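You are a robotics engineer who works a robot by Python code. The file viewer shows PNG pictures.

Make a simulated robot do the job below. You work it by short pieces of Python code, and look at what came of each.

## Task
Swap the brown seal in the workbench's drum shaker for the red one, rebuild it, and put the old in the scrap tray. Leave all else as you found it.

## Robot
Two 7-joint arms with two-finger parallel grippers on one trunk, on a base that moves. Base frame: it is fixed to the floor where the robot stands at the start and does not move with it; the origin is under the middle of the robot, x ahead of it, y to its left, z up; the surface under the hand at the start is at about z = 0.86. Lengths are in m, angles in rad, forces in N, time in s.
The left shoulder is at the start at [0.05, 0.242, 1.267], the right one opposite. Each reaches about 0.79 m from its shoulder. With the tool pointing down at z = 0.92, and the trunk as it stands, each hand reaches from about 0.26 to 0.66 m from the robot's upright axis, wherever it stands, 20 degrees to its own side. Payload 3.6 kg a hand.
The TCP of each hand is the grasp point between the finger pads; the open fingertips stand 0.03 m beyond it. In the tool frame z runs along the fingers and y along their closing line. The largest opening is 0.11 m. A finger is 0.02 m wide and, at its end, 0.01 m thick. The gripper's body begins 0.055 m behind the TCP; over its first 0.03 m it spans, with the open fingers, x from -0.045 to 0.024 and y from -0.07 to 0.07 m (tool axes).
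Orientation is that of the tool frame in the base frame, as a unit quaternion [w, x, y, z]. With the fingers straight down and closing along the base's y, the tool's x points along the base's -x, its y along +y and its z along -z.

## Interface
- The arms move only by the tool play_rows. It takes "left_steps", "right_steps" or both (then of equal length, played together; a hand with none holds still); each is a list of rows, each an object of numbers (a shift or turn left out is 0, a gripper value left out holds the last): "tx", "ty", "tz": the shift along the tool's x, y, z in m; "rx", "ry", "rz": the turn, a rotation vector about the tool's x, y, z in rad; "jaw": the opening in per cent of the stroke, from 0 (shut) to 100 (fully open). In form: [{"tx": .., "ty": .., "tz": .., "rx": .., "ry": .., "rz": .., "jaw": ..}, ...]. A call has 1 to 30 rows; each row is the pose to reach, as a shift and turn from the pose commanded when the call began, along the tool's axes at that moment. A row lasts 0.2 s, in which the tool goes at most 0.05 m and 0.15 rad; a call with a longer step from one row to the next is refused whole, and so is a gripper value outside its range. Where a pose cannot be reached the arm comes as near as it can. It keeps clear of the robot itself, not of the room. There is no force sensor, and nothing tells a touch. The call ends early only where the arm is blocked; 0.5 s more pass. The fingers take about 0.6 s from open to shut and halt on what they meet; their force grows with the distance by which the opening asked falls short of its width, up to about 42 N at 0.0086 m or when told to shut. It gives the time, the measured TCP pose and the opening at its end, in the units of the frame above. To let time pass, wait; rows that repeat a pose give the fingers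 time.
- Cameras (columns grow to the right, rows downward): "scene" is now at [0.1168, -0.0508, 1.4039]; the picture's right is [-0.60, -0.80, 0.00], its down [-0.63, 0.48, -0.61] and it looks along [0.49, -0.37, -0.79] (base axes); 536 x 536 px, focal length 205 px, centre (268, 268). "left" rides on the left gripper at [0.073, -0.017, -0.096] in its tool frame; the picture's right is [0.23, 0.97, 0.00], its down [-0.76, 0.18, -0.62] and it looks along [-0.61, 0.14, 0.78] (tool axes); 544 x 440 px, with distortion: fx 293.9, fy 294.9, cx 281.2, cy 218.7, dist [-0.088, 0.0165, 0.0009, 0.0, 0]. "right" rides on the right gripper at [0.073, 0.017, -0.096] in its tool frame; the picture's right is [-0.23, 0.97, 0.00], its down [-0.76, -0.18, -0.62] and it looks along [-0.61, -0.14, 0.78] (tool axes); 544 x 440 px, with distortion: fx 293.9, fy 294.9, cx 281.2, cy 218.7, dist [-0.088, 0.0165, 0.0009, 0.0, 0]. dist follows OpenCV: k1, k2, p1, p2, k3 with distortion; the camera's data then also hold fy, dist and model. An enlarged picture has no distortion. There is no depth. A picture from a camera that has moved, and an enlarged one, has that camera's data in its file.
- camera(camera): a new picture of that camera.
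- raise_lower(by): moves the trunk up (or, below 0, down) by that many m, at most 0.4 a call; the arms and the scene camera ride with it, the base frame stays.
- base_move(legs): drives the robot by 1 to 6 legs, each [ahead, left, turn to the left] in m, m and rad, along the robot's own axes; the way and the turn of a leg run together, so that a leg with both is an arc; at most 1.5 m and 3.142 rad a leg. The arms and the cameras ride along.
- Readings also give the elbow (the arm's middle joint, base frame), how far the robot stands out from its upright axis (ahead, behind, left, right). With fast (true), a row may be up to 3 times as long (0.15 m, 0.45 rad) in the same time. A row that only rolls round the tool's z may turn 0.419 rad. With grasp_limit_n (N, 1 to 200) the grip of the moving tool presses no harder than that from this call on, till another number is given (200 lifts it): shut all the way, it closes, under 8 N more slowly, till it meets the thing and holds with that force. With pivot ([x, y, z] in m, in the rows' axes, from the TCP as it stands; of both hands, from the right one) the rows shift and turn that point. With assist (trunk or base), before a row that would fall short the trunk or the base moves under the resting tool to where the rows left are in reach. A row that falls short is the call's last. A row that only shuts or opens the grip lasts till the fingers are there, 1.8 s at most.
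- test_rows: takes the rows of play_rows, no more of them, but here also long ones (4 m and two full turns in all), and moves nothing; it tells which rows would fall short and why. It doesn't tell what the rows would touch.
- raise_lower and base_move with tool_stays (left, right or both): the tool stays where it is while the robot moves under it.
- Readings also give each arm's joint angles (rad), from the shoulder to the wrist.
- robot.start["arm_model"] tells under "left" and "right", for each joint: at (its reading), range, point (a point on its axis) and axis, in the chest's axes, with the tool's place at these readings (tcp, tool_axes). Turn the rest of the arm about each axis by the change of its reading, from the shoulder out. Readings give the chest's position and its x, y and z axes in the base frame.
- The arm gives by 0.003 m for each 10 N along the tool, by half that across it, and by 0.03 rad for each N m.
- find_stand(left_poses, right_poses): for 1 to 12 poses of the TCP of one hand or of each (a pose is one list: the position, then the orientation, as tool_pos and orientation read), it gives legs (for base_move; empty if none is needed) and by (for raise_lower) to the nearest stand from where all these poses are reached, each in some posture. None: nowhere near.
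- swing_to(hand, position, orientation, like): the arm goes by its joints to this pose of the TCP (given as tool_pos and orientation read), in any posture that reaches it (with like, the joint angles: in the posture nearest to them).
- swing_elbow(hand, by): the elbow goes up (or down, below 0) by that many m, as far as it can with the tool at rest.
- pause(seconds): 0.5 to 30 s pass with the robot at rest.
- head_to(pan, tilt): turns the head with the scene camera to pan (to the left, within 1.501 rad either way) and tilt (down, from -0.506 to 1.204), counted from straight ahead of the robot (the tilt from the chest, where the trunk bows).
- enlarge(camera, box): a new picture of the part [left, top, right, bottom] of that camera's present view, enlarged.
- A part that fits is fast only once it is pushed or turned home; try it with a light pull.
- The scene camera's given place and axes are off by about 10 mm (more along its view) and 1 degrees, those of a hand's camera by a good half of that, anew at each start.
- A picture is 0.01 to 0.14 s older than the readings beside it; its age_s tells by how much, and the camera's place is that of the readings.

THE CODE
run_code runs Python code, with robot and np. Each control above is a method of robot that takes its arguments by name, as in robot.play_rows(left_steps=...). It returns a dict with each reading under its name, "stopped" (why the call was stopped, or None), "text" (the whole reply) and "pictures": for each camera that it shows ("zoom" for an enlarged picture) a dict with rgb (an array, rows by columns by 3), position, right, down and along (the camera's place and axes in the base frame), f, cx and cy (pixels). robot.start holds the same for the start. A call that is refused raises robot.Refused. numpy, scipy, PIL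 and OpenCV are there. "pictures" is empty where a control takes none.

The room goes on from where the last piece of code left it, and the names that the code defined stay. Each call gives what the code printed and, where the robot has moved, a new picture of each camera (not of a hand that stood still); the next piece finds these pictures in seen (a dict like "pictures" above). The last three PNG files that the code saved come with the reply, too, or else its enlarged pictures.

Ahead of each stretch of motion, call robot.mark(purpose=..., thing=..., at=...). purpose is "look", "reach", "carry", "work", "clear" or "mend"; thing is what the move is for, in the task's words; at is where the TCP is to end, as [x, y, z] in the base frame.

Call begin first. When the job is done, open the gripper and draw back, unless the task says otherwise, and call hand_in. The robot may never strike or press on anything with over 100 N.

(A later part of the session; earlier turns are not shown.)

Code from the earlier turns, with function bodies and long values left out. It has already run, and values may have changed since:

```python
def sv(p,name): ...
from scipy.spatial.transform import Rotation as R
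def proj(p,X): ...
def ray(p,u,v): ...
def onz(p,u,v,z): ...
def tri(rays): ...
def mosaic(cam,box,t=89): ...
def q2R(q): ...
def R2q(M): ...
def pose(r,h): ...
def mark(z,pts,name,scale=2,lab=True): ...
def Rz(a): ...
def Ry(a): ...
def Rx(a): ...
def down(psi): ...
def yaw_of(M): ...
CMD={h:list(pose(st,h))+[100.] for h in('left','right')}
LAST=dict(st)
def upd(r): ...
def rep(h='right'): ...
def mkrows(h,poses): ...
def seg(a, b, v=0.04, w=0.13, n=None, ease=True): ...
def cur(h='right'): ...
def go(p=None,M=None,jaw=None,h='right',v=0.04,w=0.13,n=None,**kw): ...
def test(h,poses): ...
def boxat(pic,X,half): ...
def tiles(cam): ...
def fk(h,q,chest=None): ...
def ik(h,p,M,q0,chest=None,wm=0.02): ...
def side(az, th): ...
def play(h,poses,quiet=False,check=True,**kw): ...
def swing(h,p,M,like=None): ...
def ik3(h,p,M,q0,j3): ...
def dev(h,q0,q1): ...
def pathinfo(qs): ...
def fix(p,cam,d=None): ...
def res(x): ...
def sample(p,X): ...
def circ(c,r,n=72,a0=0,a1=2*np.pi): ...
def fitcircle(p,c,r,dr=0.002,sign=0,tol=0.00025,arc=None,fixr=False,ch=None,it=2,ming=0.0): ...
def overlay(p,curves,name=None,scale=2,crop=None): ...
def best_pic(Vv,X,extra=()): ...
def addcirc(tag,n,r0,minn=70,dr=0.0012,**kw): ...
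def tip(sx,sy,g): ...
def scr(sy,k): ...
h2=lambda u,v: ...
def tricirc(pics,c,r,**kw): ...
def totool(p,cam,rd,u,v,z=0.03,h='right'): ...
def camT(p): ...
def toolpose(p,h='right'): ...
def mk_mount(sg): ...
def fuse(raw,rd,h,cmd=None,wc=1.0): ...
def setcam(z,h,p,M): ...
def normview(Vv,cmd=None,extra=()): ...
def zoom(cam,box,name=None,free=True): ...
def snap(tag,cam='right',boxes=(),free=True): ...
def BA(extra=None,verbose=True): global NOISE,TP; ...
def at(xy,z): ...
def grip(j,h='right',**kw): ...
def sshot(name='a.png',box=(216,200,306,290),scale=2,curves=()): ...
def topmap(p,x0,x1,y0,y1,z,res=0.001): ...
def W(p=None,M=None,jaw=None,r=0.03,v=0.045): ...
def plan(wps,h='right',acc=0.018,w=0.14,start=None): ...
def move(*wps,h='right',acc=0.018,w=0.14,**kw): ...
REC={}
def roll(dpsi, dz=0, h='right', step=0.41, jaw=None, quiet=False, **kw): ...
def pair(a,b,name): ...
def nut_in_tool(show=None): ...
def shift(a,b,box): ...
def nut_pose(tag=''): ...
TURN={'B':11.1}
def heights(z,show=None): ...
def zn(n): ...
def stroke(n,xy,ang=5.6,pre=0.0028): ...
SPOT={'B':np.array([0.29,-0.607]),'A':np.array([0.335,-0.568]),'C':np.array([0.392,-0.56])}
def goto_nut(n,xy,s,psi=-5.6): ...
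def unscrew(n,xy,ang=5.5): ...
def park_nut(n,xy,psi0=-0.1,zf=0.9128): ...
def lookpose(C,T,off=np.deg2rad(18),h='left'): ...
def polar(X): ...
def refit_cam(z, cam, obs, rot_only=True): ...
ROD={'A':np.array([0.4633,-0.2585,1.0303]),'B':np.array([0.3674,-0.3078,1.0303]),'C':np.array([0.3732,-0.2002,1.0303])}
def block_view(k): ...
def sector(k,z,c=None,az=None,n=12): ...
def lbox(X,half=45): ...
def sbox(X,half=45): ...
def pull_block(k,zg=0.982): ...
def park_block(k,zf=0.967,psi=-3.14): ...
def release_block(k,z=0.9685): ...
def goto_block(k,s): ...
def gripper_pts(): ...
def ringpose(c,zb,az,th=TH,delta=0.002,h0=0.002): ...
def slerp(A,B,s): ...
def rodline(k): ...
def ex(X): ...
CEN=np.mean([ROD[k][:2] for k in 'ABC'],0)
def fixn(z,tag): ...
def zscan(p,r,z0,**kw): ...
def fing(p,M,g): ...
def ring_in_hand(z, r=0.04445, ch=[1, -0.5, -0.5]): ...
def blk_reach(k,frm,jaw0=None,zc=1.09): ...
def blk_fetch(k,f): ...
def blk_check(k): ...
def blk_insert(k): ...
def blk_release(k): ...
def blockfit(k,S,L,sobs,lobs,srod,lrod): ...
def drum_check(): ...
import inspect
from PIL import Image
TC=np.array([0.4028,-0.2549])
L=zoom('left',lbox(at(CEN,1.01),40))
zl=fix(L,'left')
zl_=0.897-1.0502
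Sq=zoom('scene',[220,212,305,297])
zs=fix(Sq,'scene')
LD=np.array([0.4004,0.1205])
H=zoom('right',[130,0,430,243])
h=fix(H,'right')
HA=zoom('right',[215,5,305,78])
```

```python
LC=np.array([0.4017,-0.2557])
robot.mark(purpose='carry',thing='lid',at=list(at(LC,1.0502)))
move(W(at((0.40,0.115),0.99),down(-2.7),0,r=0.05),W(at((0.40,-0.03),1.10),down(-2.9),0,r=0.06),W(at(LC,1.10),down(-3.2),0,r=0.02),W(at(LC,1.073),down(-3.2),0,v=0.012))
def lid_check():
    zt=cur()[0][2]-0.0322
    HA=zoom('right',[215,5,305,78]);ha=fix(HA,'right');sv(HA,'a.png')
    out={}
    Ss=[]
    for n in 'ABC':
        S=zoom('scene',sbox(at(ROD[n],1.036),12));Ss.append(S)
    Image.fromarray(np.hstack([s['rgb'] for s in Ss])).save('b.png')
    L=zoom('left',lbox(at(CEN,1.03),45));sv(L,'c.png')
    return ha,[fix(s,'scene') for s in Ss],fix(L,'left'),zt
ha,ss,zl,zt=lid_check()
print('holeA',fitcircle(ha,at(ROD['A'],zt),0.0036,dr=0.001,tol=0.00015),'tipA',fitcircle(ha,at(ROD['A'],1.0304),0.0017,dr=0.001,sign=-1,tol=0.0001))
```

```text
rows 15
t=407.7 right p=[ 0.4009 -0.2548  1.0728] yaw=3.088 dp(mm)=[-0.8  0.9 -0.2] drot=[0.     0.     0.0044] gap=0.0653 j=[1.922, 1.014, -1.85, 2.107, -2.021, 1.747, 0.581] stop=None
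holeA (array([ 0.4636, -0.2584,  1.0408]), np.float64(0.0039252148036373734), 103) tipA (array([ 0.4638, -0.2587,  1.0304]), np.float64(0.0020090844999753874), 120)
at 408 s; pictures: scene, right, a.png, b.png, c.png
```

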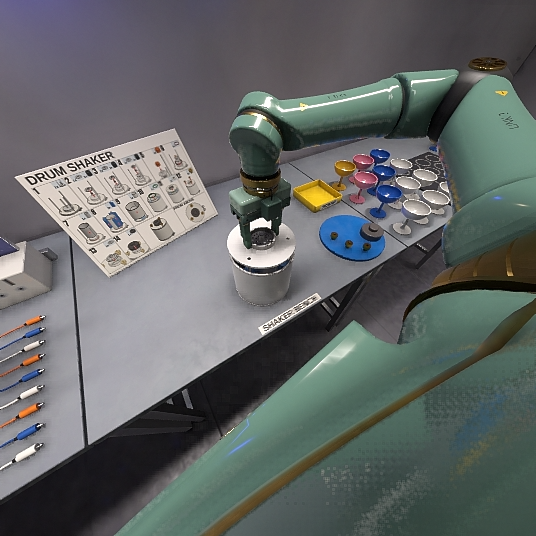

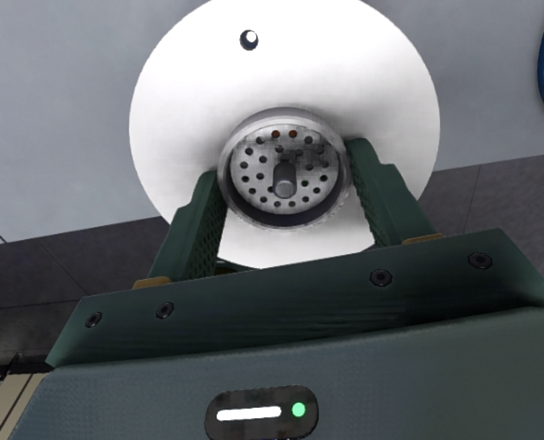

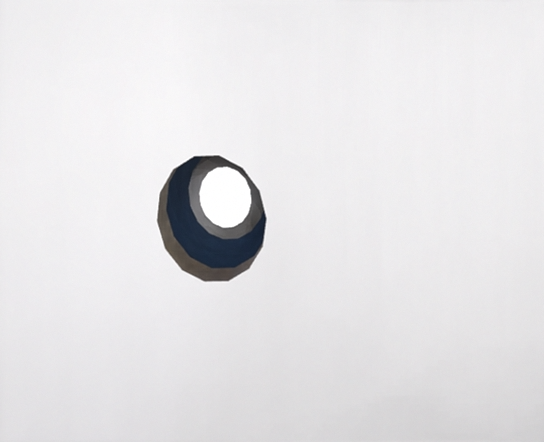

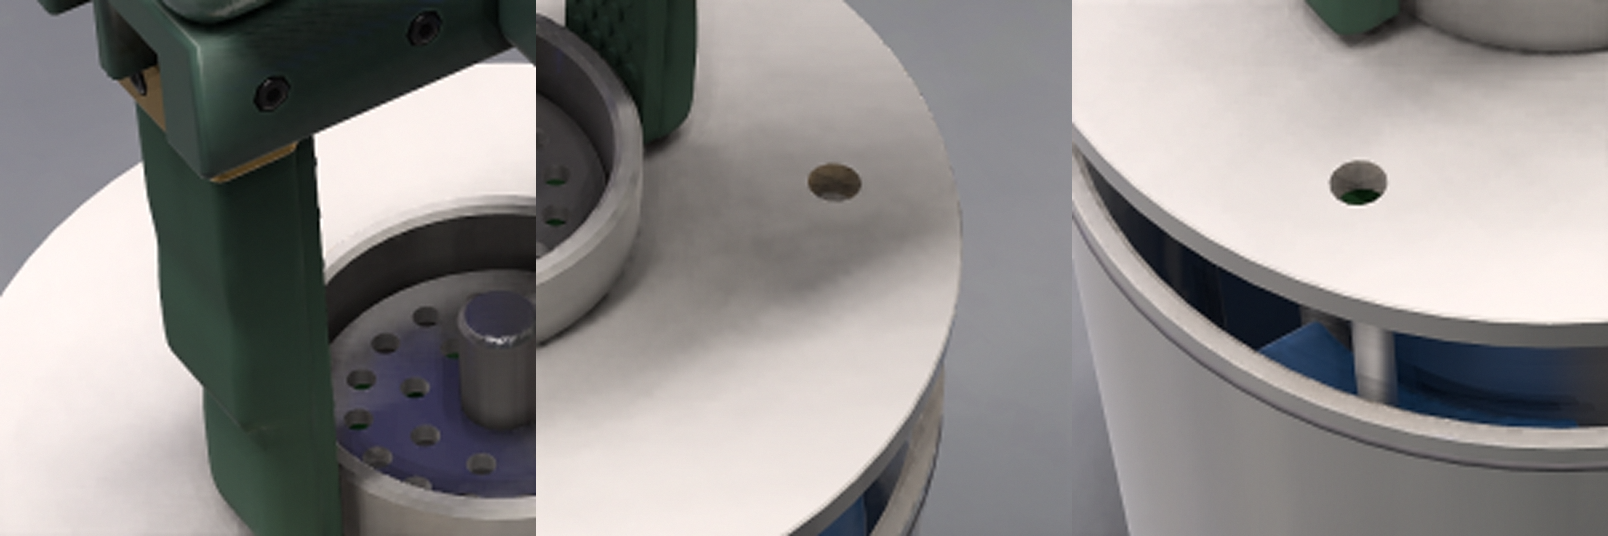

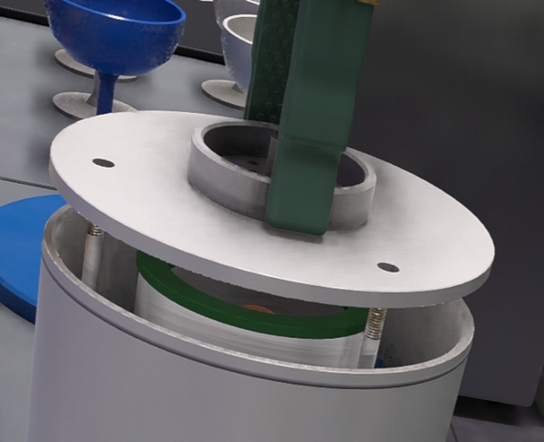

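```python
for n,s in zip('BC',ss[1:]):
    print(n,ROD[n],fitcircle(s,at(ROD[n],zt),0.0039,dr=0.002,tol=0.0002,sign=1))
for n in 'AC':
    print(n,ROD[n],fitcircle(zl,at(ROD[n],zt),0.0039,dr=0.002,tol=0.0003,sign=1))
H=zoom('right',[110,0,450,275]);h=fix(H,'right')
print('lid',fitcircle(h,at(LC,zt),0.080,dr=0.002))
Sq=zoom('scene',[220,205,305,290]);zs=fix(Sq,'scene')
print('lid scene',fitcircle(zs,at(LC,zt),0.080,dr=0.002),'drum',fitcircle(zs,at(CEN,1.012),0.0801,dr=0.002,fixr=True,arc=(1.3,3.8)))
```

```text
B [ 0.3677 -0.3077  1.0304] (array([ 0.3684, -0.3079,  1.0408]), np.float64(0.003922535783614434), 120)
C [ 0.3732 -0.2003  1.0304] (array([ 0.3731, -0.2   ,  1.0408]), np.float64(0.0039119743617361275), 120)
A [ 0.4634 -0.2586  1.0304] (array([ 0.4647, -0.2555,  1.0408]), np.float64(0.0037793909889466933), 120)
C [ 0.3732 -0.2003  1.0304] (array([ 0.3748, -0.199 ,  1.0408]), np.float64(0.0037954947806101863), 112)
lid (array([ 0.4016, -0.2556,  1.0408]), np.float64(0.0799766634457435), 81)
lid scene (array([ 0.4015, -0.2549,  1.0408]), np.float64(0.07994290516192502), 82) drum (array([ 0.4014, -0.2558,  1.012 ]), 0.0801, 101)
at 408 s; pictures: 760_zoom.png, 761_zoom.png
```

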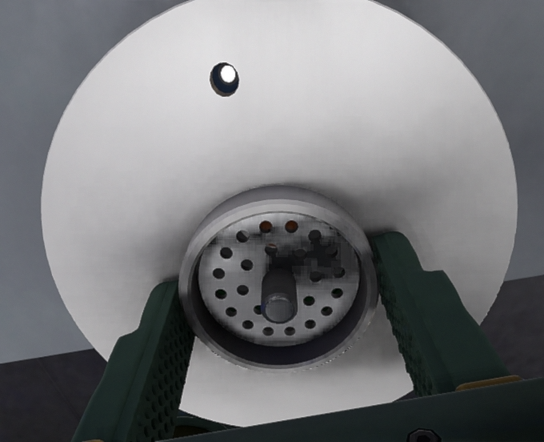

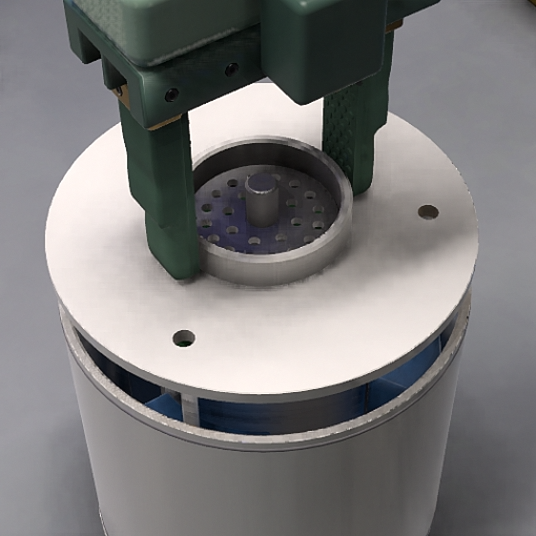

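```python
LC=np.array([0.4016,-0.2558])
go(at(LC,1.062),v=0.004)
if pose(LAST,'right')[0][2]-1.062<0.0025:
    go(at(LC,1.0487),v=0.004)
ha,ss,zl,zt=lid_check()
Sq=zoom('scene',[220,205,305,290]);zs=fix(Sq,'scene')
H=zoom('right',[110,0,450,275]);h=fix(H,'right')
tricirc([h,zs,zl],at(LC,1.018),0.080,dr=0.002)
```

```text
t=408.8 right p=[ 0.4015 -0.2538  1.0613] yaw=3.082 dp(mm)=[-0.1  2.  -0.7] drot=[ 0.002  -0.0001 -0.0016] gap=0.0653 j=[1.892, 1.014, -1.855, 2.105, -2.039, 1.723, 0.604] stop=None
t=410.2 right p=[ 0.4024 -0.2542  1.0501] yaw=3.082 dp(mm)=[0.8 1.6 1.4] drot=[ 0.0061  0.0018 -0.0016] gap=0.0653 j=[1.864, 1.016, -1.861, 2.103, -2.051, 1.693, 0.614] stop=None
[ 0.4029 -0.2555  1.0174] r [79.73 80.19 79.39] n [78, 96, 76] e [0.6 0.5 0.9]
at 410 s; pictures: scene, right, a.png, b.png, c.png
```

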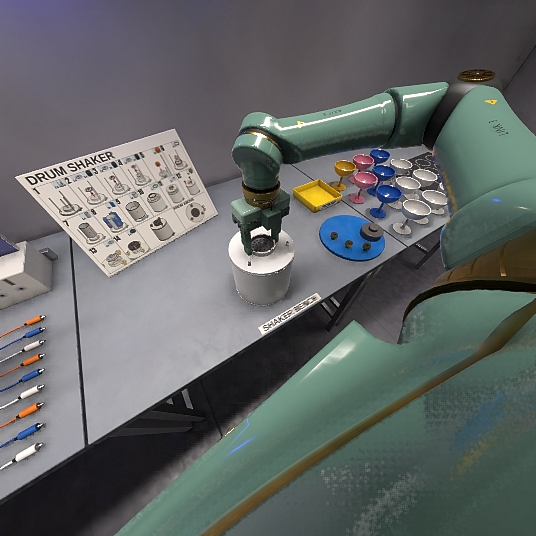

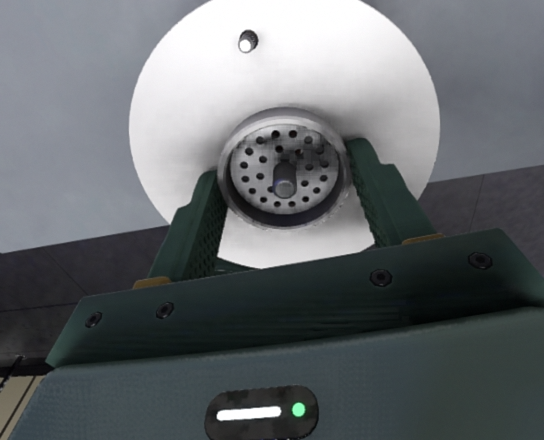

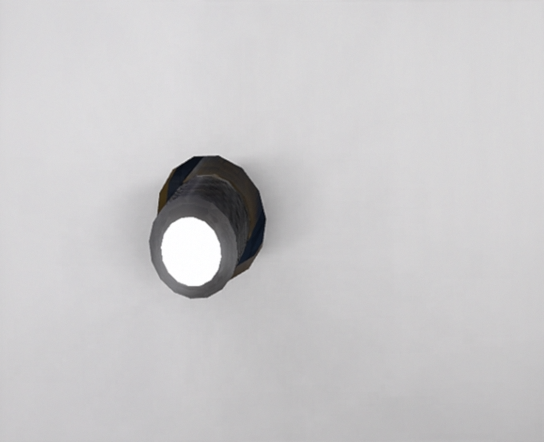

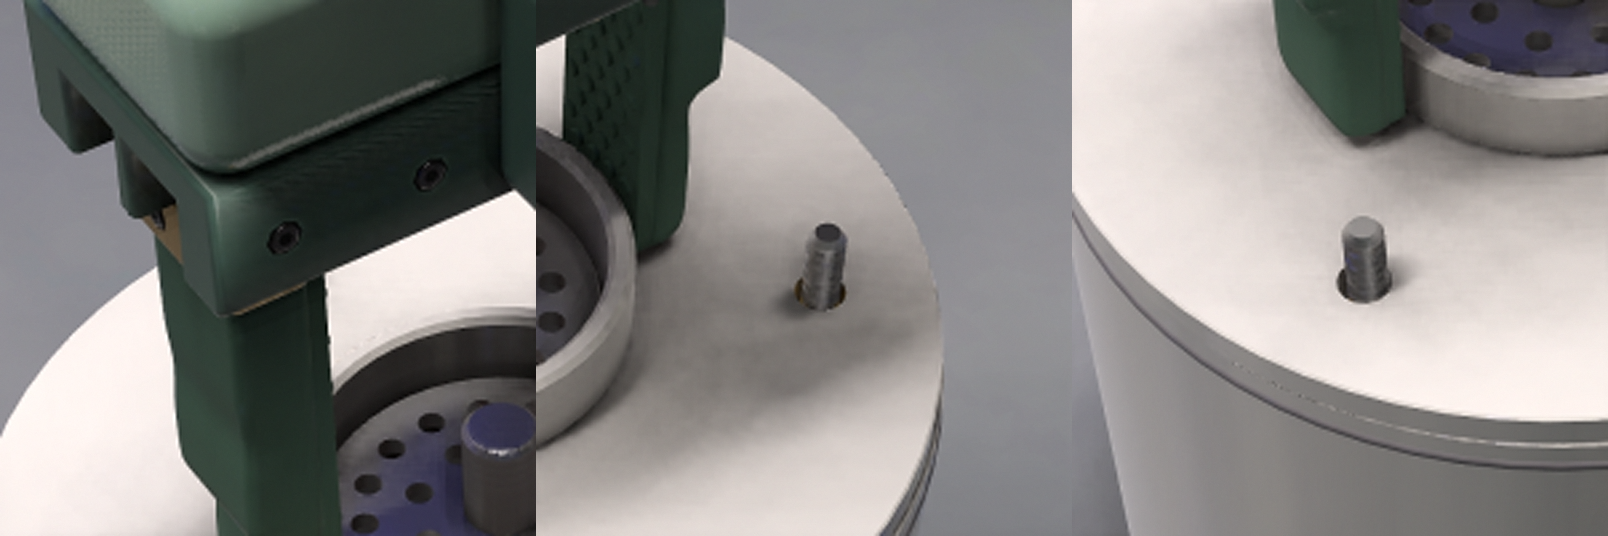

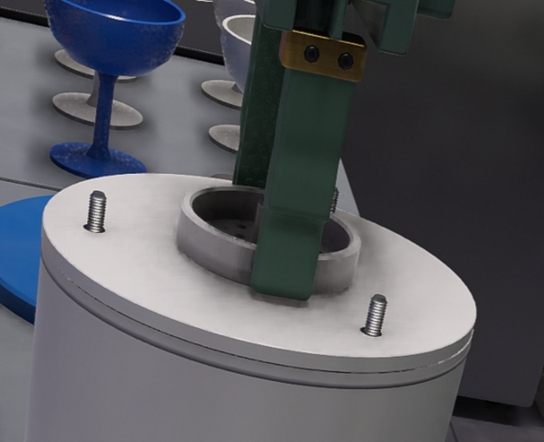

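```python
print(TURN,SPOT,{n:(REC[n]['dst'][0],yaw_of(REC[n]['dst'][1])) for n in 'ABC'})
Sg=zoom('scene',[325,222,375,272]);zg=fix(Sg,'scene');sv(Sg,'a.png')
for n in 'ABC': print(n,fitcircle(zg,at(SPOT[n][:2],0.893),0.01215,dr=0.003))
for n,s in zip('BC',ss[1:]):
    print(n,ROD[n],fitcircle(s,at(ROD[n],1.0304),0.0020,dr=0.001,tol=0.00015))
print('tipA',fitcircle(ha,at(ROD['A'],1.0304),0.002,dr=0.001,sign=-1,tol=0.0001))
print(robot.start['arm_model']['right'])
```

```text
{'B': 27.9, 'A': 27.5, 'C': 27.5} {'B': array([ 0.29 , -0.607]), 'A': array([ 0.335, -0.568]), 'C': array([ 0.392, -0.56 ])} {'A': (array([ 0.335 , -0.568 ,  0.9128]), np.float64(-2.8000000000000003)), 'B': (array([ 0.29 , -0.607,  0.911]), np.float64(-2.8000000000000003)), 'C': (array([ 0.392 , -0.56  ,  0.9138]), np.float64(-2.5))}
A (array([ 0.3348, -0.5702,  0.893 ]), np.float64(0.012099741586180683), 94)
B (array([ 0.2906, -0.6083,  0.893 ]), np.float64(0.012119341070710622), 95)
C (array([ 0.3922, -0.5616,  0.893 ]), np.float64(0.012134354228958814), 96)
B [ 0.3677 -0.3077  1.0304] (array([ 0.3682, -0.3077,  1.0304]), np.float64(0.001964255413073621), 115)
C [ 0.3732 -0.2003  1.0304] (array([ 0.3735, -0.2001,  1.0304]), np.float64(0.00197377798475487), 90)
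tipA (array([ 0.4639, -0.2583,  1.0304]), np.float64(0.0019827380828766196), 120)
{'at': [1.69262, -0.24819, 1.18839, 1.97379, 0.41417, 2.46947, 0.41382], 'range': [[-1.15192, 2.96706], [-0.40143, 2.56563], [-2.56563, 2.56563], [0.03491, 2.51327], [-2.86234, 2.86234], [-2.86234, 2.86234], [-3.00197, 3.00197]], 'point': [[0.0194, -0.1735, 0.0002], [0.0193, -0.2415, 0.0003], [0.1094, -0.2186, 0.0113], [0.3248, -0.1911, 0.0488], [0.3332, -0.28, 0.086], [0.2918, -0.4608, 0.1487], [0.2965, -0.4608, 0.0939]], 'axis': [[0.0, -1.0, 0.0001], [0.1221, -0.0001, -0.9925], [0.9621, 0.2456, 0.1183], [0.2042, -0.3618, -0.9096], [-0.2113, -0.9236, 0.32], [0.3893, -0.793, -0.4686], [0.085, -0.0002, -0.9964]], 'slides': [False, False, False, False, False, False, False], 'tcp': [0.308, -0.4609, -0.0406], 'tool_axes': [[-0.9964, 0.0002, -0.085], [0.0002, 1.0, -0.0002], [0.085, -0.0002, -0.9964]]}
at 410 s; pictures: a.png
```

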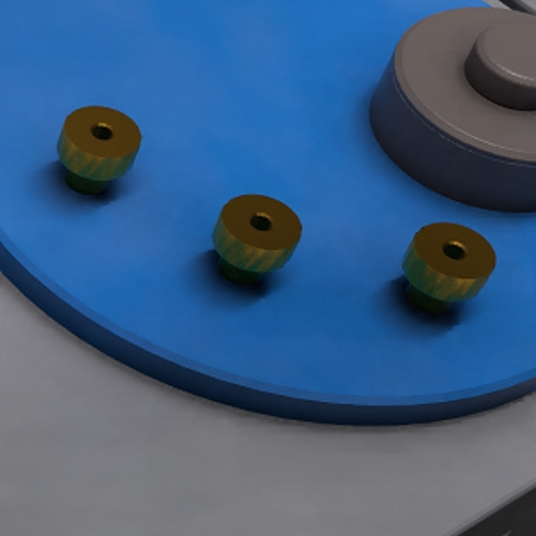

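```python
ROD['A']=np.array([0.4639,-0.2584,1.0304]);ROD['B']=np.array([0.3682,-0.3077,1.0304]);ROD['C']=np.array([0.3735,-0.2001,1.0304])
robot.mark(purpose='clear',thing='lid',at=list(at(LC,1.09)))
go(at(LC,1.0505),jaw=69,n=2)
s=SPOT['C']
robot.mark(purpose='reach',thing='thumb nut',at=list(at(s,0.913)))
move(W(at(LC,1.09),down(-3.2),69,r=0.025),W(at((0.395,-0.40),1.085),down(-2.95),50,r=0.05),W(at(s,0.99),down(-2.5),32,r=0.04),W(at(s,0.935),down(-2.5),32,v=0.03))
def see_nut(s):
    H=zoom('right',[220,85,350,190]);h=fix(H,'right');sv(H,'a.png')
    f=fitcircle(h,at(s,0.893),0.01215,dr=0.003,tol=0.0002);g=fitcircle(h,f[0],0.0041,dr=0.001,tol=0.0002)
    print(f,g);return f[0][:2]
sC=see_nut(s)
Sq=zoom('scene',[220,205,305,290]);zs=fix(Sq,'scene');sv(Sq,'b.png');print(zscan(zs,0.08,1.018,dr=0.002))
```

```text
t=411.4 right p=[ 0.4023 -0.2546  1.0496] yaw=3.080 dp(mm)=[ 0.7  1.2 -0.9] drot=[ 0.0061  0.0018 -0.0036] gap=0.0763 j=[1.862, 1.018, -1.861, 2.105, -2.053, 1.693, 0.614] stop=None
rows 13
t=414.6 right p=[ 0.391  -0.5587  0.9355] yaw=-2.503 dp(mm)=[-1.   1.3  0.5] drot=[ 0.0006  0.0044 -0.0025] gap=0.0352 j=[1.703, 1.403, -2.061, 1.473, -1.89, 1.333, -0.958] stop=None
(array([ 0.3916, -0.5611,  0.893 ]), np.float64(0.0122150404758486), 114) (array([ 0.3915, -0.5611,  0.893 ]), np.float64(0.004107239577663572), 120)
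(array([ 0.4017, -0.2552,  1.0184]), np.float64(80.01), 119)
at 415 s; pictures: scene, right, a.png, b.png
```

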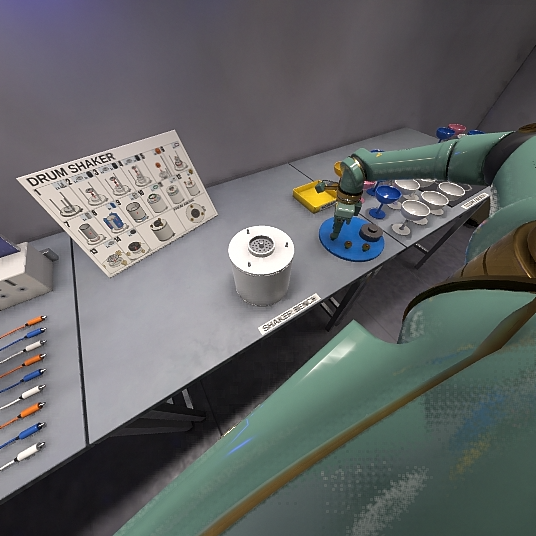

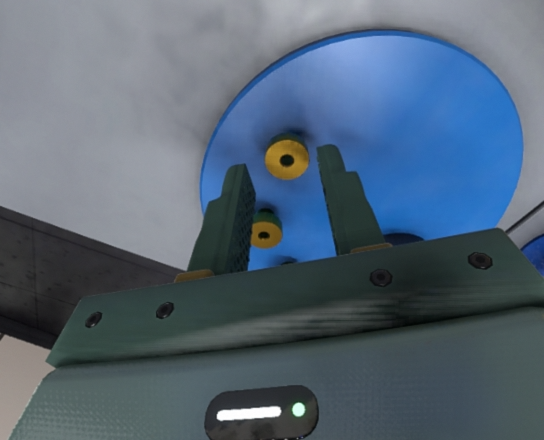

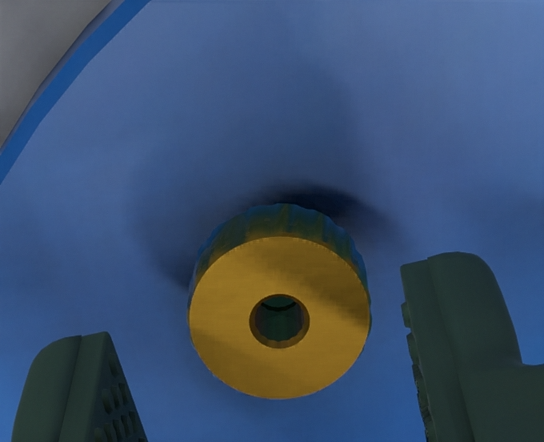

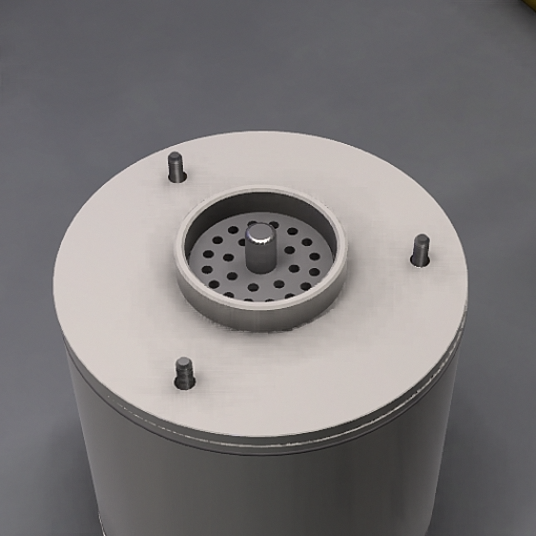

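```python
def take_nut(s):
    go(at(s,0.913),jaw=29,v=0.01,quiet=True);grip(0,grasp_limit_n=40)
    return nut_pose('gripped')
def carry_nut(n,s,psi,off):
    # off: nut offset in tool frame
    M=down(psi);xy=ROD[n][:2]-(M@np.r_[off[:2],0])[:2]
    robot.mark(purpose='carry',thing='thumb nut',at=list(at(xy,1.064)))
    p0=yaw_of(cur()[1]);mid=s+(xy-s)*0.4
    move(W(at(s,0.97),r=0.03,v=0.03),W(at(mid,1.10),down(p0+(psi-p0)*0.45),r=0.07),W(at(xy,1.10),down(psi-0.1),r=0.02),W(at(xy,1.0765),down(psi),v=0.015),w=0.148)
    return xy
def nut_check(n):
    z=nut_pose('held');p,M=z['tool'];zt=cur()[0][2]-0.02
    S=zoom('scene',sbox(at(ROD[n],1.04),14));s_=fix(S,'scene')
    L=zoom('left',lbox(at(ROD[n],1.04),20));l_=fix(L,'left')
    X=cur()[0]+cur()[1]@z['nut']
    print('nut by hand cam',X,'rod',ROD[n])
    ln=np.array([at(ROD[n],zz) for zz in np.linspace(1.012,1.07,30)])
    overlay(s_,[ln,circ(at(ROD[n],zt),0.01215,40)],'b.png',1);overlay(l_,[ln,circ(at(ROD[n],zt),0.01215,40)],'c.png',1);sv(z,'a.png')
    return z
z=take_nut(sC)
xy=carry_nut('C',sC,0.2,z['nut'])
z=nut_check('C')
```

```text
t=416.6 right p=[ 0.3912 -0.5617  0.9125] yaw=-2.503 dp(mm)=[-0.4 -0.6 -0.5] drot=[-0.0057 -0.0019 -0.0025] gap=0.0237 j=[1.639, 1.375, -2.066, 1.438, -1.85, 1.244, -0.937] stop=None
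gripped nut top in tool: at z=19.8 [ 0.11 -0.2  19.8 ] r 12.2 101 -> by size [-0.81 -0.4  21.31]
rows 22
t=421.6 right p=[ 0.3738 -0.1997  1.0755] yaw=0.198 dp(mm)=[ 0.2  0.2 -1. ] drot=[ 0.      0.     -0.0017] gap=0.0237 j=[2.03, 0.866, -1.951, 2.208, -1.92, 1.621, -2.543] stop=None
held nut top in tool: at z=19.8 [ 0.09 -0.2  19.8 ] r 12.21 92 -> by size [-0.77 -0.39 21.22]
nut by hand cam [ 0.3735 -0.2001  1.0567] rod [ 0.3735 -0.2001  1.0304]
at 422 s; pictures: scene, right, b.png, c.png, a.png
```

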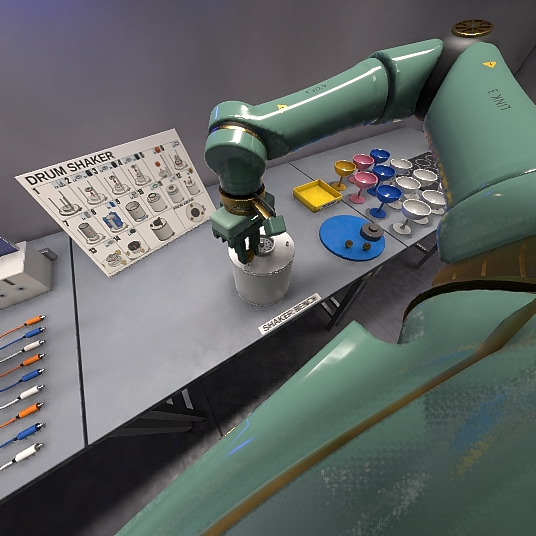

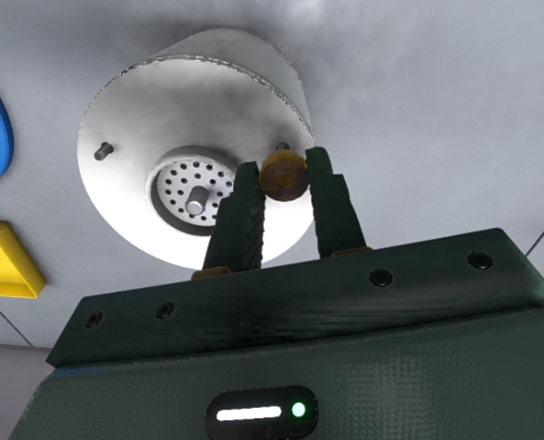

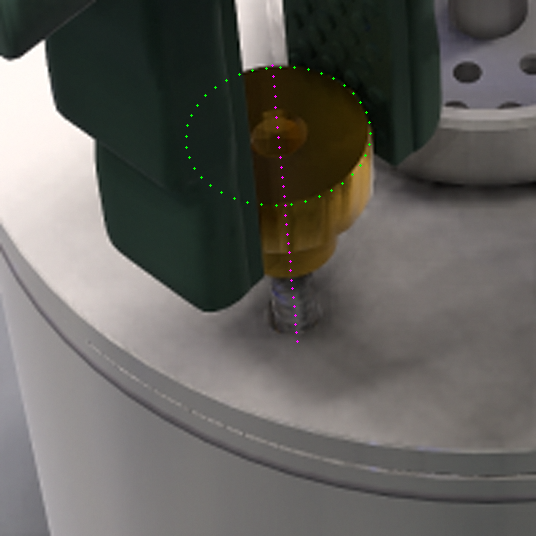

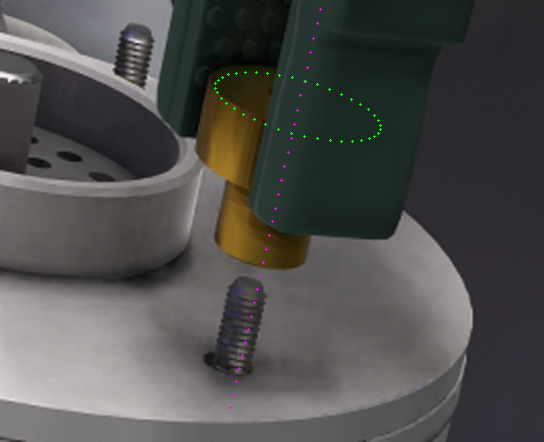

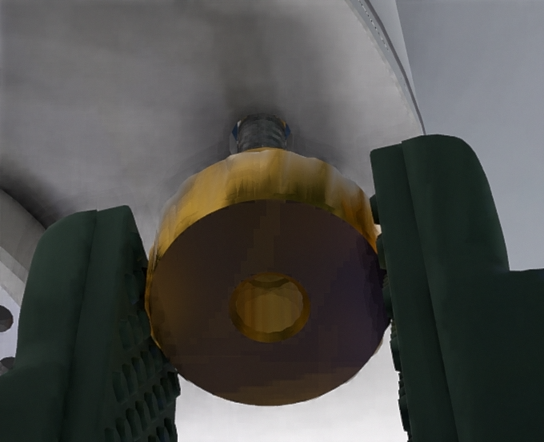

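```python
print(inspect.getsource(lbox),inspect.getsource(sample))
def side_off(n,zr=(1.021,1.024,1.027),zb=None,name='a.png'):
    L=zoom('left',lbox(at(ROD[n],1.034),12));l_=fix(L,'left')
    o=l_['position'];d=ROD[n][:2]-o[:2];d/=np.linalg.norm(d);u=np.array([d[1],-d[0],0]) # to the right in the picture
    ss_=np.linspace(-0.016,0.016,641);zz=np.linspace(1.056,1.014,841)
    X=at(ROD[n],0)+ss_[None,:,None]*u+zz[:,None,None]*np.array([0,0,1.])
    col,ok=sample(l_,X);im=col.astype(np.uint8).copy()
    for k in range(0,641,20): im[::6,k]=(255,0,255) if k==320 else (0,255,255)
    Image.fromarray(im).save(name);print('u',u)
    return u
u=side_off('C')
```

```text
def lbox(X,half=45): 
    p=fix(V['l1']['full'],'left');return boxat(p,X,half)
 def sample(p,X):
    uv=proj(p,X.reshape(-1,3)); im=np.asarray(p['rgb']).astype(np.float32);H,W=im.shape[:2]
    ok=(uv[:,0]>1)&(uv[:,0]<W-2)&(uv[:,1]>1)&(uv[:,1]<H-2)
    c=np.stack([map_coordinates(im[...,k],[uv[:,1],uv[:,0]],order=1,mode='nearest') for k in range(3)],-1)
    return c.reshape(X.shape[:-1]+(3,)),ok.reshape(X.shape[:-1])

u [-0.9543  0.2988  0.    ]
at 422 s; pictures: a.png
```

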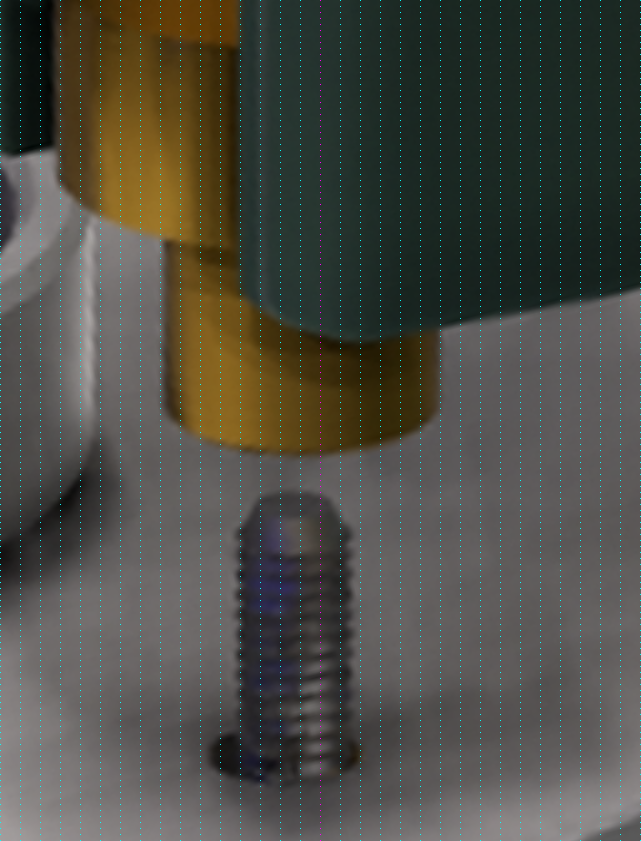

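```python
xy=xy+np.array([0.0002,0])
go(at(xy,1.0628),v=0.004)
def nut_z(n,name=None,z0=1.043):
    # height of the nut's top from the hand camera (nut on the rod's axis)
    z=zoom('right',[230,120,340,209]);zf=fix(z,'right')
    f=fitcircle(zf,at(ROD[n],cur()[0][2]-0.0198),.0122,dr=0.002,tol=0.0002)
    if name:sv(z,name)
    return z,f
zA=nut_pose('on rod')
u=side_off('C',name='a.png')
robot.mark(purpose='work',thing='thumb nut',at=list(at(xy,1.060)))
roll(-5.5,dz=-0.001)
zB=nut_pose('after 1');pair(zA,zB,'b.png')
u=side_off('C',name='c.png')
```

```text
t=422.9 right p=[ 0.3737 -0.2003  1.0623] yaw=0.198 dp(mm)=[-0.1 -0.4 -0.5] drot=[-0.0018 -0.0022 -0.0017] gap=0.0237 j=[1.998, 0.862, -1.965, 2.208, -1.948, 1.595, -2.524] stop=None
on rod nut top in tool: at z=19.8 [ 0.13 -0.2  19.8 ] r 12.21 87 -> by size [-0.74 -0.38 21.25]
u [-0.9543  0.2988  0.    ]
t=426.3 right p=[ 0.3734 -0.1989  1.0625] yaw=0.978 dp(mm)=[-0.4  1.   0.7] drot=[ 0.0027 -0.0008 -0.0049] gap=0.0237 j=[1.388, 0.881, -1.251, 2.21, -2.421, 2.187, 2.688] stop=None
after 1 nut top in tool: at z=19.8 [ 0.12 -0.22 19.8 ] r 12.21 84 -> by size [-0.76 -0.4  21.25]
u [-0.9544  0.2986  0.    ]
at 426 s; pictures: scene, right, a.png, b.png, c.png
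```

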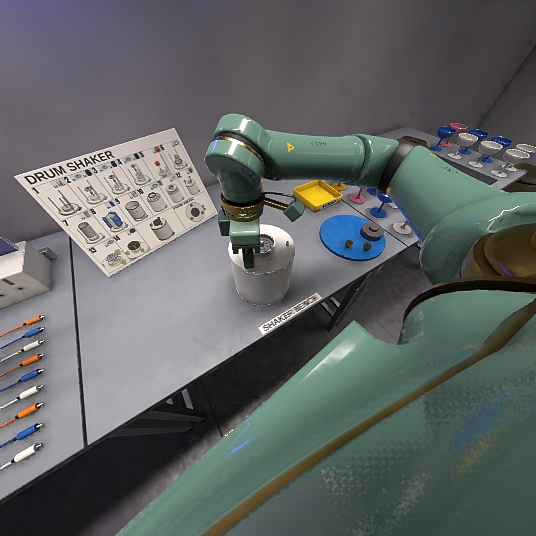

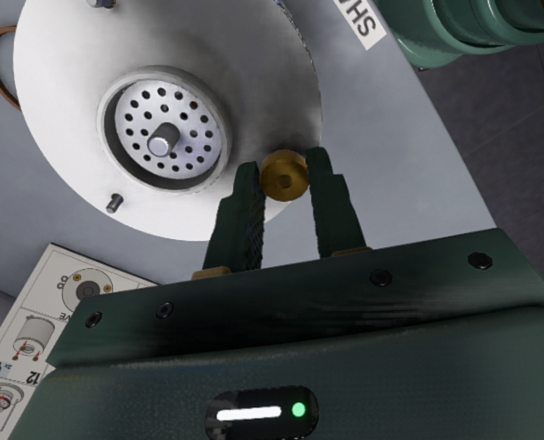

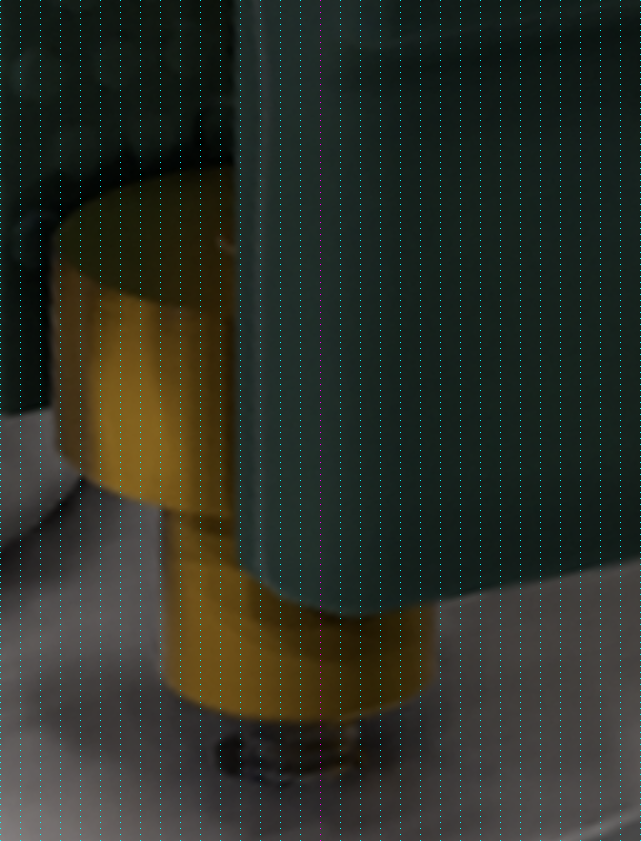

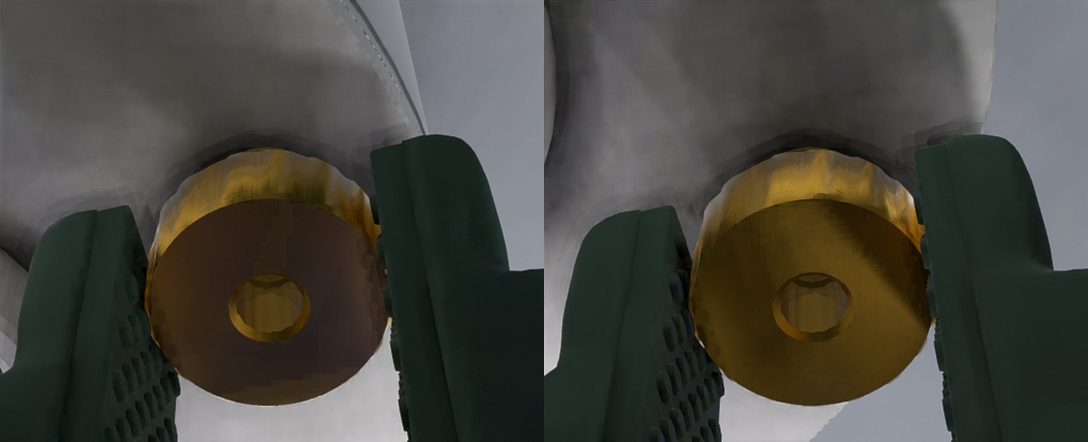

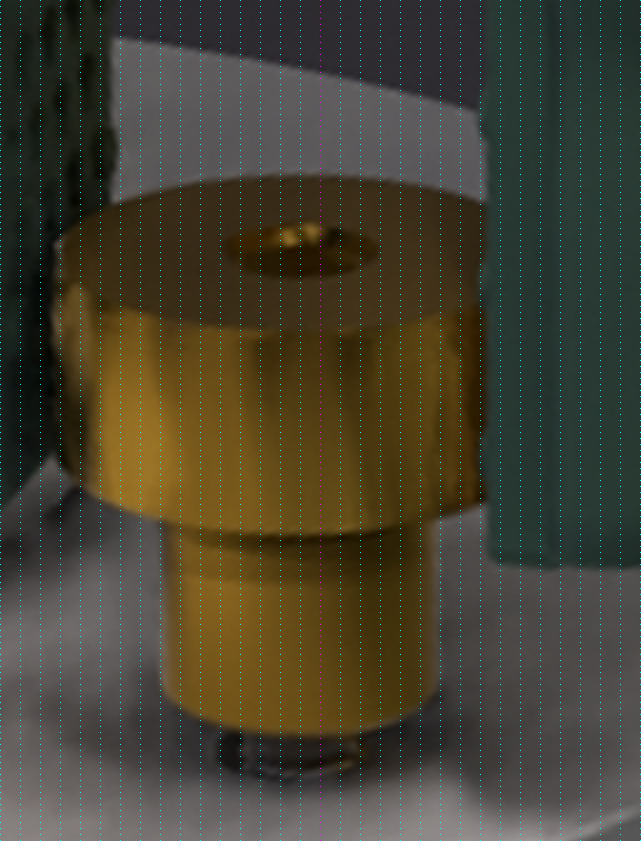

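```python
def screw(ang=5.5,back=5.5,up=0.0003,quiet=False):
    a=cur();play('right',[(a[0],a[1],28)]*2,check=False,quiet=True)
    assert roll(back,dz=up,quiet=True);grip(0,quiet=True)
    assert roll(-ang,dz=-ang/(2*np.pi)*0.001,quiet=quiet)
def side_img(n):
    side_off(n,name='tmp.png');return np.array(Image.open('tmp.png'))
def shaker_pose():
    Sq=zoom('scene',[220,205,305,290]);zs=fix(Sq,'scene')
    return fitcircle(zs,at(CEN,1.018),0.080,dr=0.003,fixr=True)
ims=[]
for k in range(3):
    screw();ims.append(side_img('C')[400:]);print(shaker_pose())
Image.fromarray(np.hstack(ims)).save('a.png')
```

```text
t=434.6 right p=[ 0.374  -0.2008  1.0617] yaw=0.978 dp(mm)=[ 0.2 -0.9  0.5] drot=[ 0.0035  0.0019 -0.0049] gap=0.0231 j=[1.391, 0.883, -1.272, 2.204, -2.409, 2.161, 2.698] stop=None
u [-0.9544  0.2986  0.    ]
(array([ 0.4019, -0.2553,  1.018 ]), 0.08, 76)
t=442.7 right p=[ 0.3736 -0.1997  1.0613] yaw=0.979 dp(mm)=[-0.2  0.2  0.7] drot=[ 0.0018  0.0009 -0.004 ] gap=0.0235 j=[1.4, 0.887, -1.285, 2.206, -2.4, 2.149, 2.707] stop=None
u [-0.9544  0.2985  0.    ]
(array([ 0.402 , -0.2553,  1.018 ]), 0.08, 76)
t=451.4 right p=[ 0.3727 -0.2012  1.06  ] yaw=0.981 dp(mm)=[-1.1 -1.3 -0.1] drot=[ 0.0018  0.0009 -0.0022] gap=0.0234 j=[1.4, 0.885, -1.285, 2.208, -2.402, 2.149, 2.707] stop=None
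u [-0.9542  0.2991  0.    ]
(array([ 0.4018, -0.2554,  1.018 ]), 0.08, 77)
at 451 s; pictures: scene, tmp.png, a.png
```

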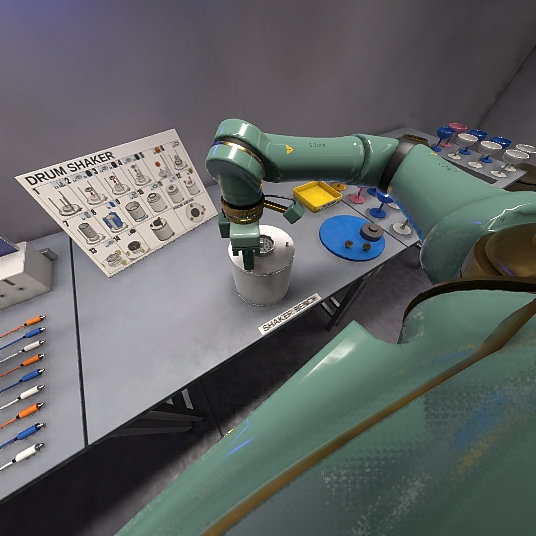

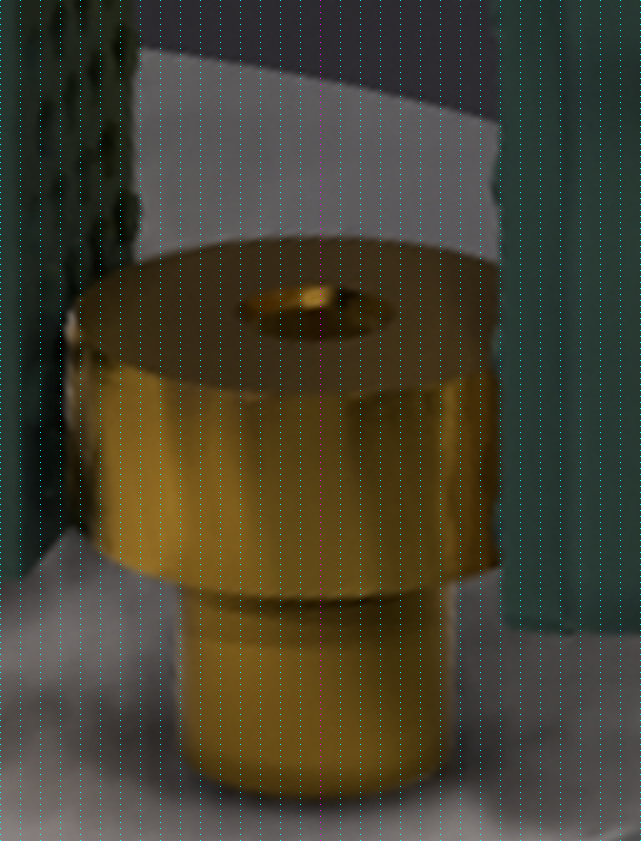

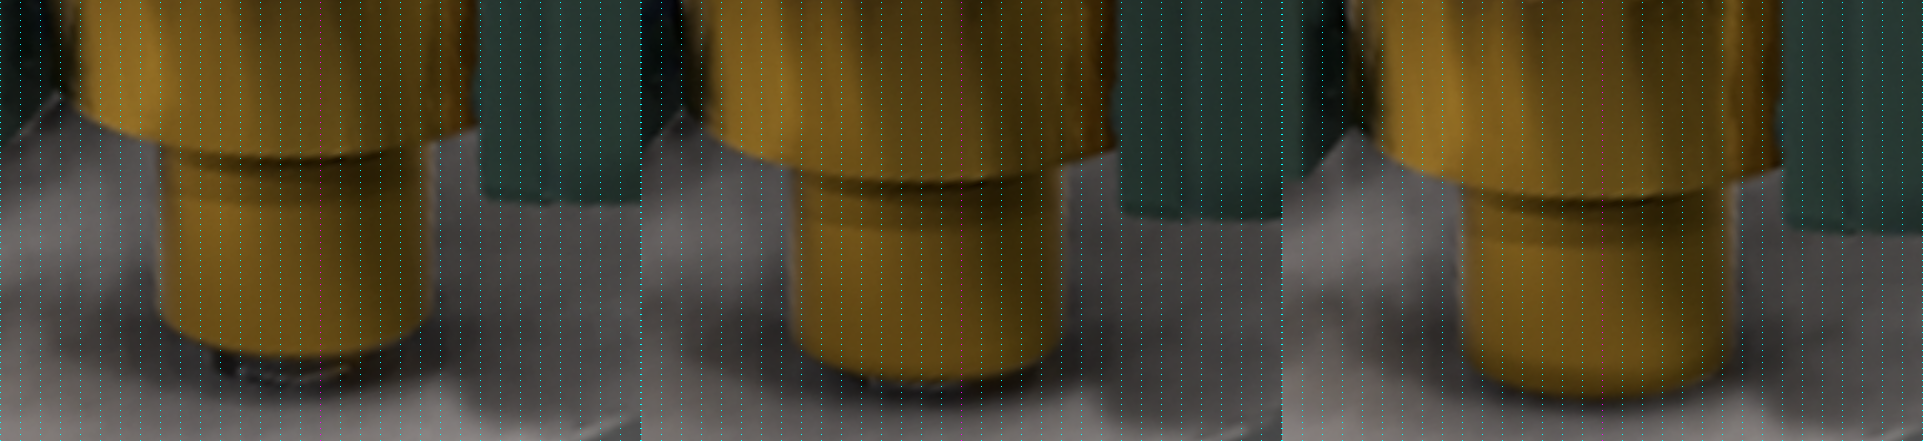

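```python
def yawlag():
    p,M=pose(LAST,'right');return R.from_matrix(M@CMD['right'][1].T).as_rotvec()[2]
def base_pic(): return zoom('scene',[225,255,300,315])
B0=base_pic()
a=cur();play('right',[(a[0],a[1],28)]*2,check=False,quiet=True)
roll(5.5,dz=0.0002,quiet=True);grip(0)
N=[zoom('right',[230,120,340,209])];B0=base_pic();print(B0['rgb'].shape)
for k in range(4):
    roll(-0.8,dz=-0.00015)
    N.append(zoom('right',[230,120,340,209]));B1=base_pic();sh=shift(B0,B1,(120,200,420,380))
    print('lag',round(yawlag(),4),'base shift',sh,shaker_pose())
    if yawlag()>0.008 or np.hypot(*sh[:2])>2.5:break
Image.fromarray(np.hstack([n['rgb'][120:430,120:420] for n in N])).save('a.png');pair(B0,B1,'b.png')
u=side_off('C',name='c.png')
```

```text
t=456.1 right p=[ 0.3735 -0.1997  1.06  ] yaw=0.196 dp(mm)=[-0.3  0.2 -0.3] drot=[ 0.0038  0.0024 -0.0036] gap=0.0239 j=[1.986, 0.862, -1.969, 2.204, -1.953, 1.581, -2.519] stop=None
(536, 536, 3)
t=457.1 right p=[ 0.3733 -0.2002  1.0599] yaw=-0.595 dp(mm)=[-0.5 -0.3 -0.2] drot=[ 0.0038 -0.0012  0.0052] gap=0.0239 j=[1.93, 0.876, -1.911, 2.206, -1.997, 1.627, -1.742] stop=None
lag 0.0052 base shift [0.8  1.9  0.93] (array([ 0.4019, -0.2554,  1.018 ]), 0.08, 63)
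t=458.0 right p=[ 0.3733 -0.1997  1.0612] yaw=-1.399 dp(mm)=[-0.5  0.2  1.2] drot=[-0.001  -0.0043  0.0005] gap=0.0239 j=[1.85, 0.89, -1.819, 2.208, -2.058, 1.705, -0.96] stop=None
lag 0.0005 base shift [-0.08  1.97  0.91] (array([ 0.4018, -0.2554,  1.018 ]), 0.08, 79)
t=458.9 right p=[ 0.3729 -0.1994  1.0611] yaw=-2.199 dp(mm)=[-0.9  0.5  1.3] drot=[-0.0053 -0.0027  0.0009] gap=0.0239 j=[1.763, 0.897, -1.717, 2.206, -2.119, 1.791, -0.194] stop=None
lag 0.0009 base shift [-0.27  2.14  0.97] (array([ 0.4018, -0.2553,  1.018 ]), 0.08, 68)
t=459.9 right p=[ 0.372  -0.1995  1.0605] yaw=-2.997 dp(mm)=[-1.8  0.4  0.8] drot=[-0.0021  0.0019  0.0026] gap=0.0239 j=[1.716, 0.902, -1.644, 2.208, -2.149, 1.854, 0.572] stop=None
lag 0.0026 base shift [-0.43 -2.97  0.97] (array([ 0.4018, -0.2553,  1.018 ]), 0.08, 69)
u [-0.9545  0.2982  0.    ]
at 460 s; pictures: scene, right, a.png, b.png, c.png
```

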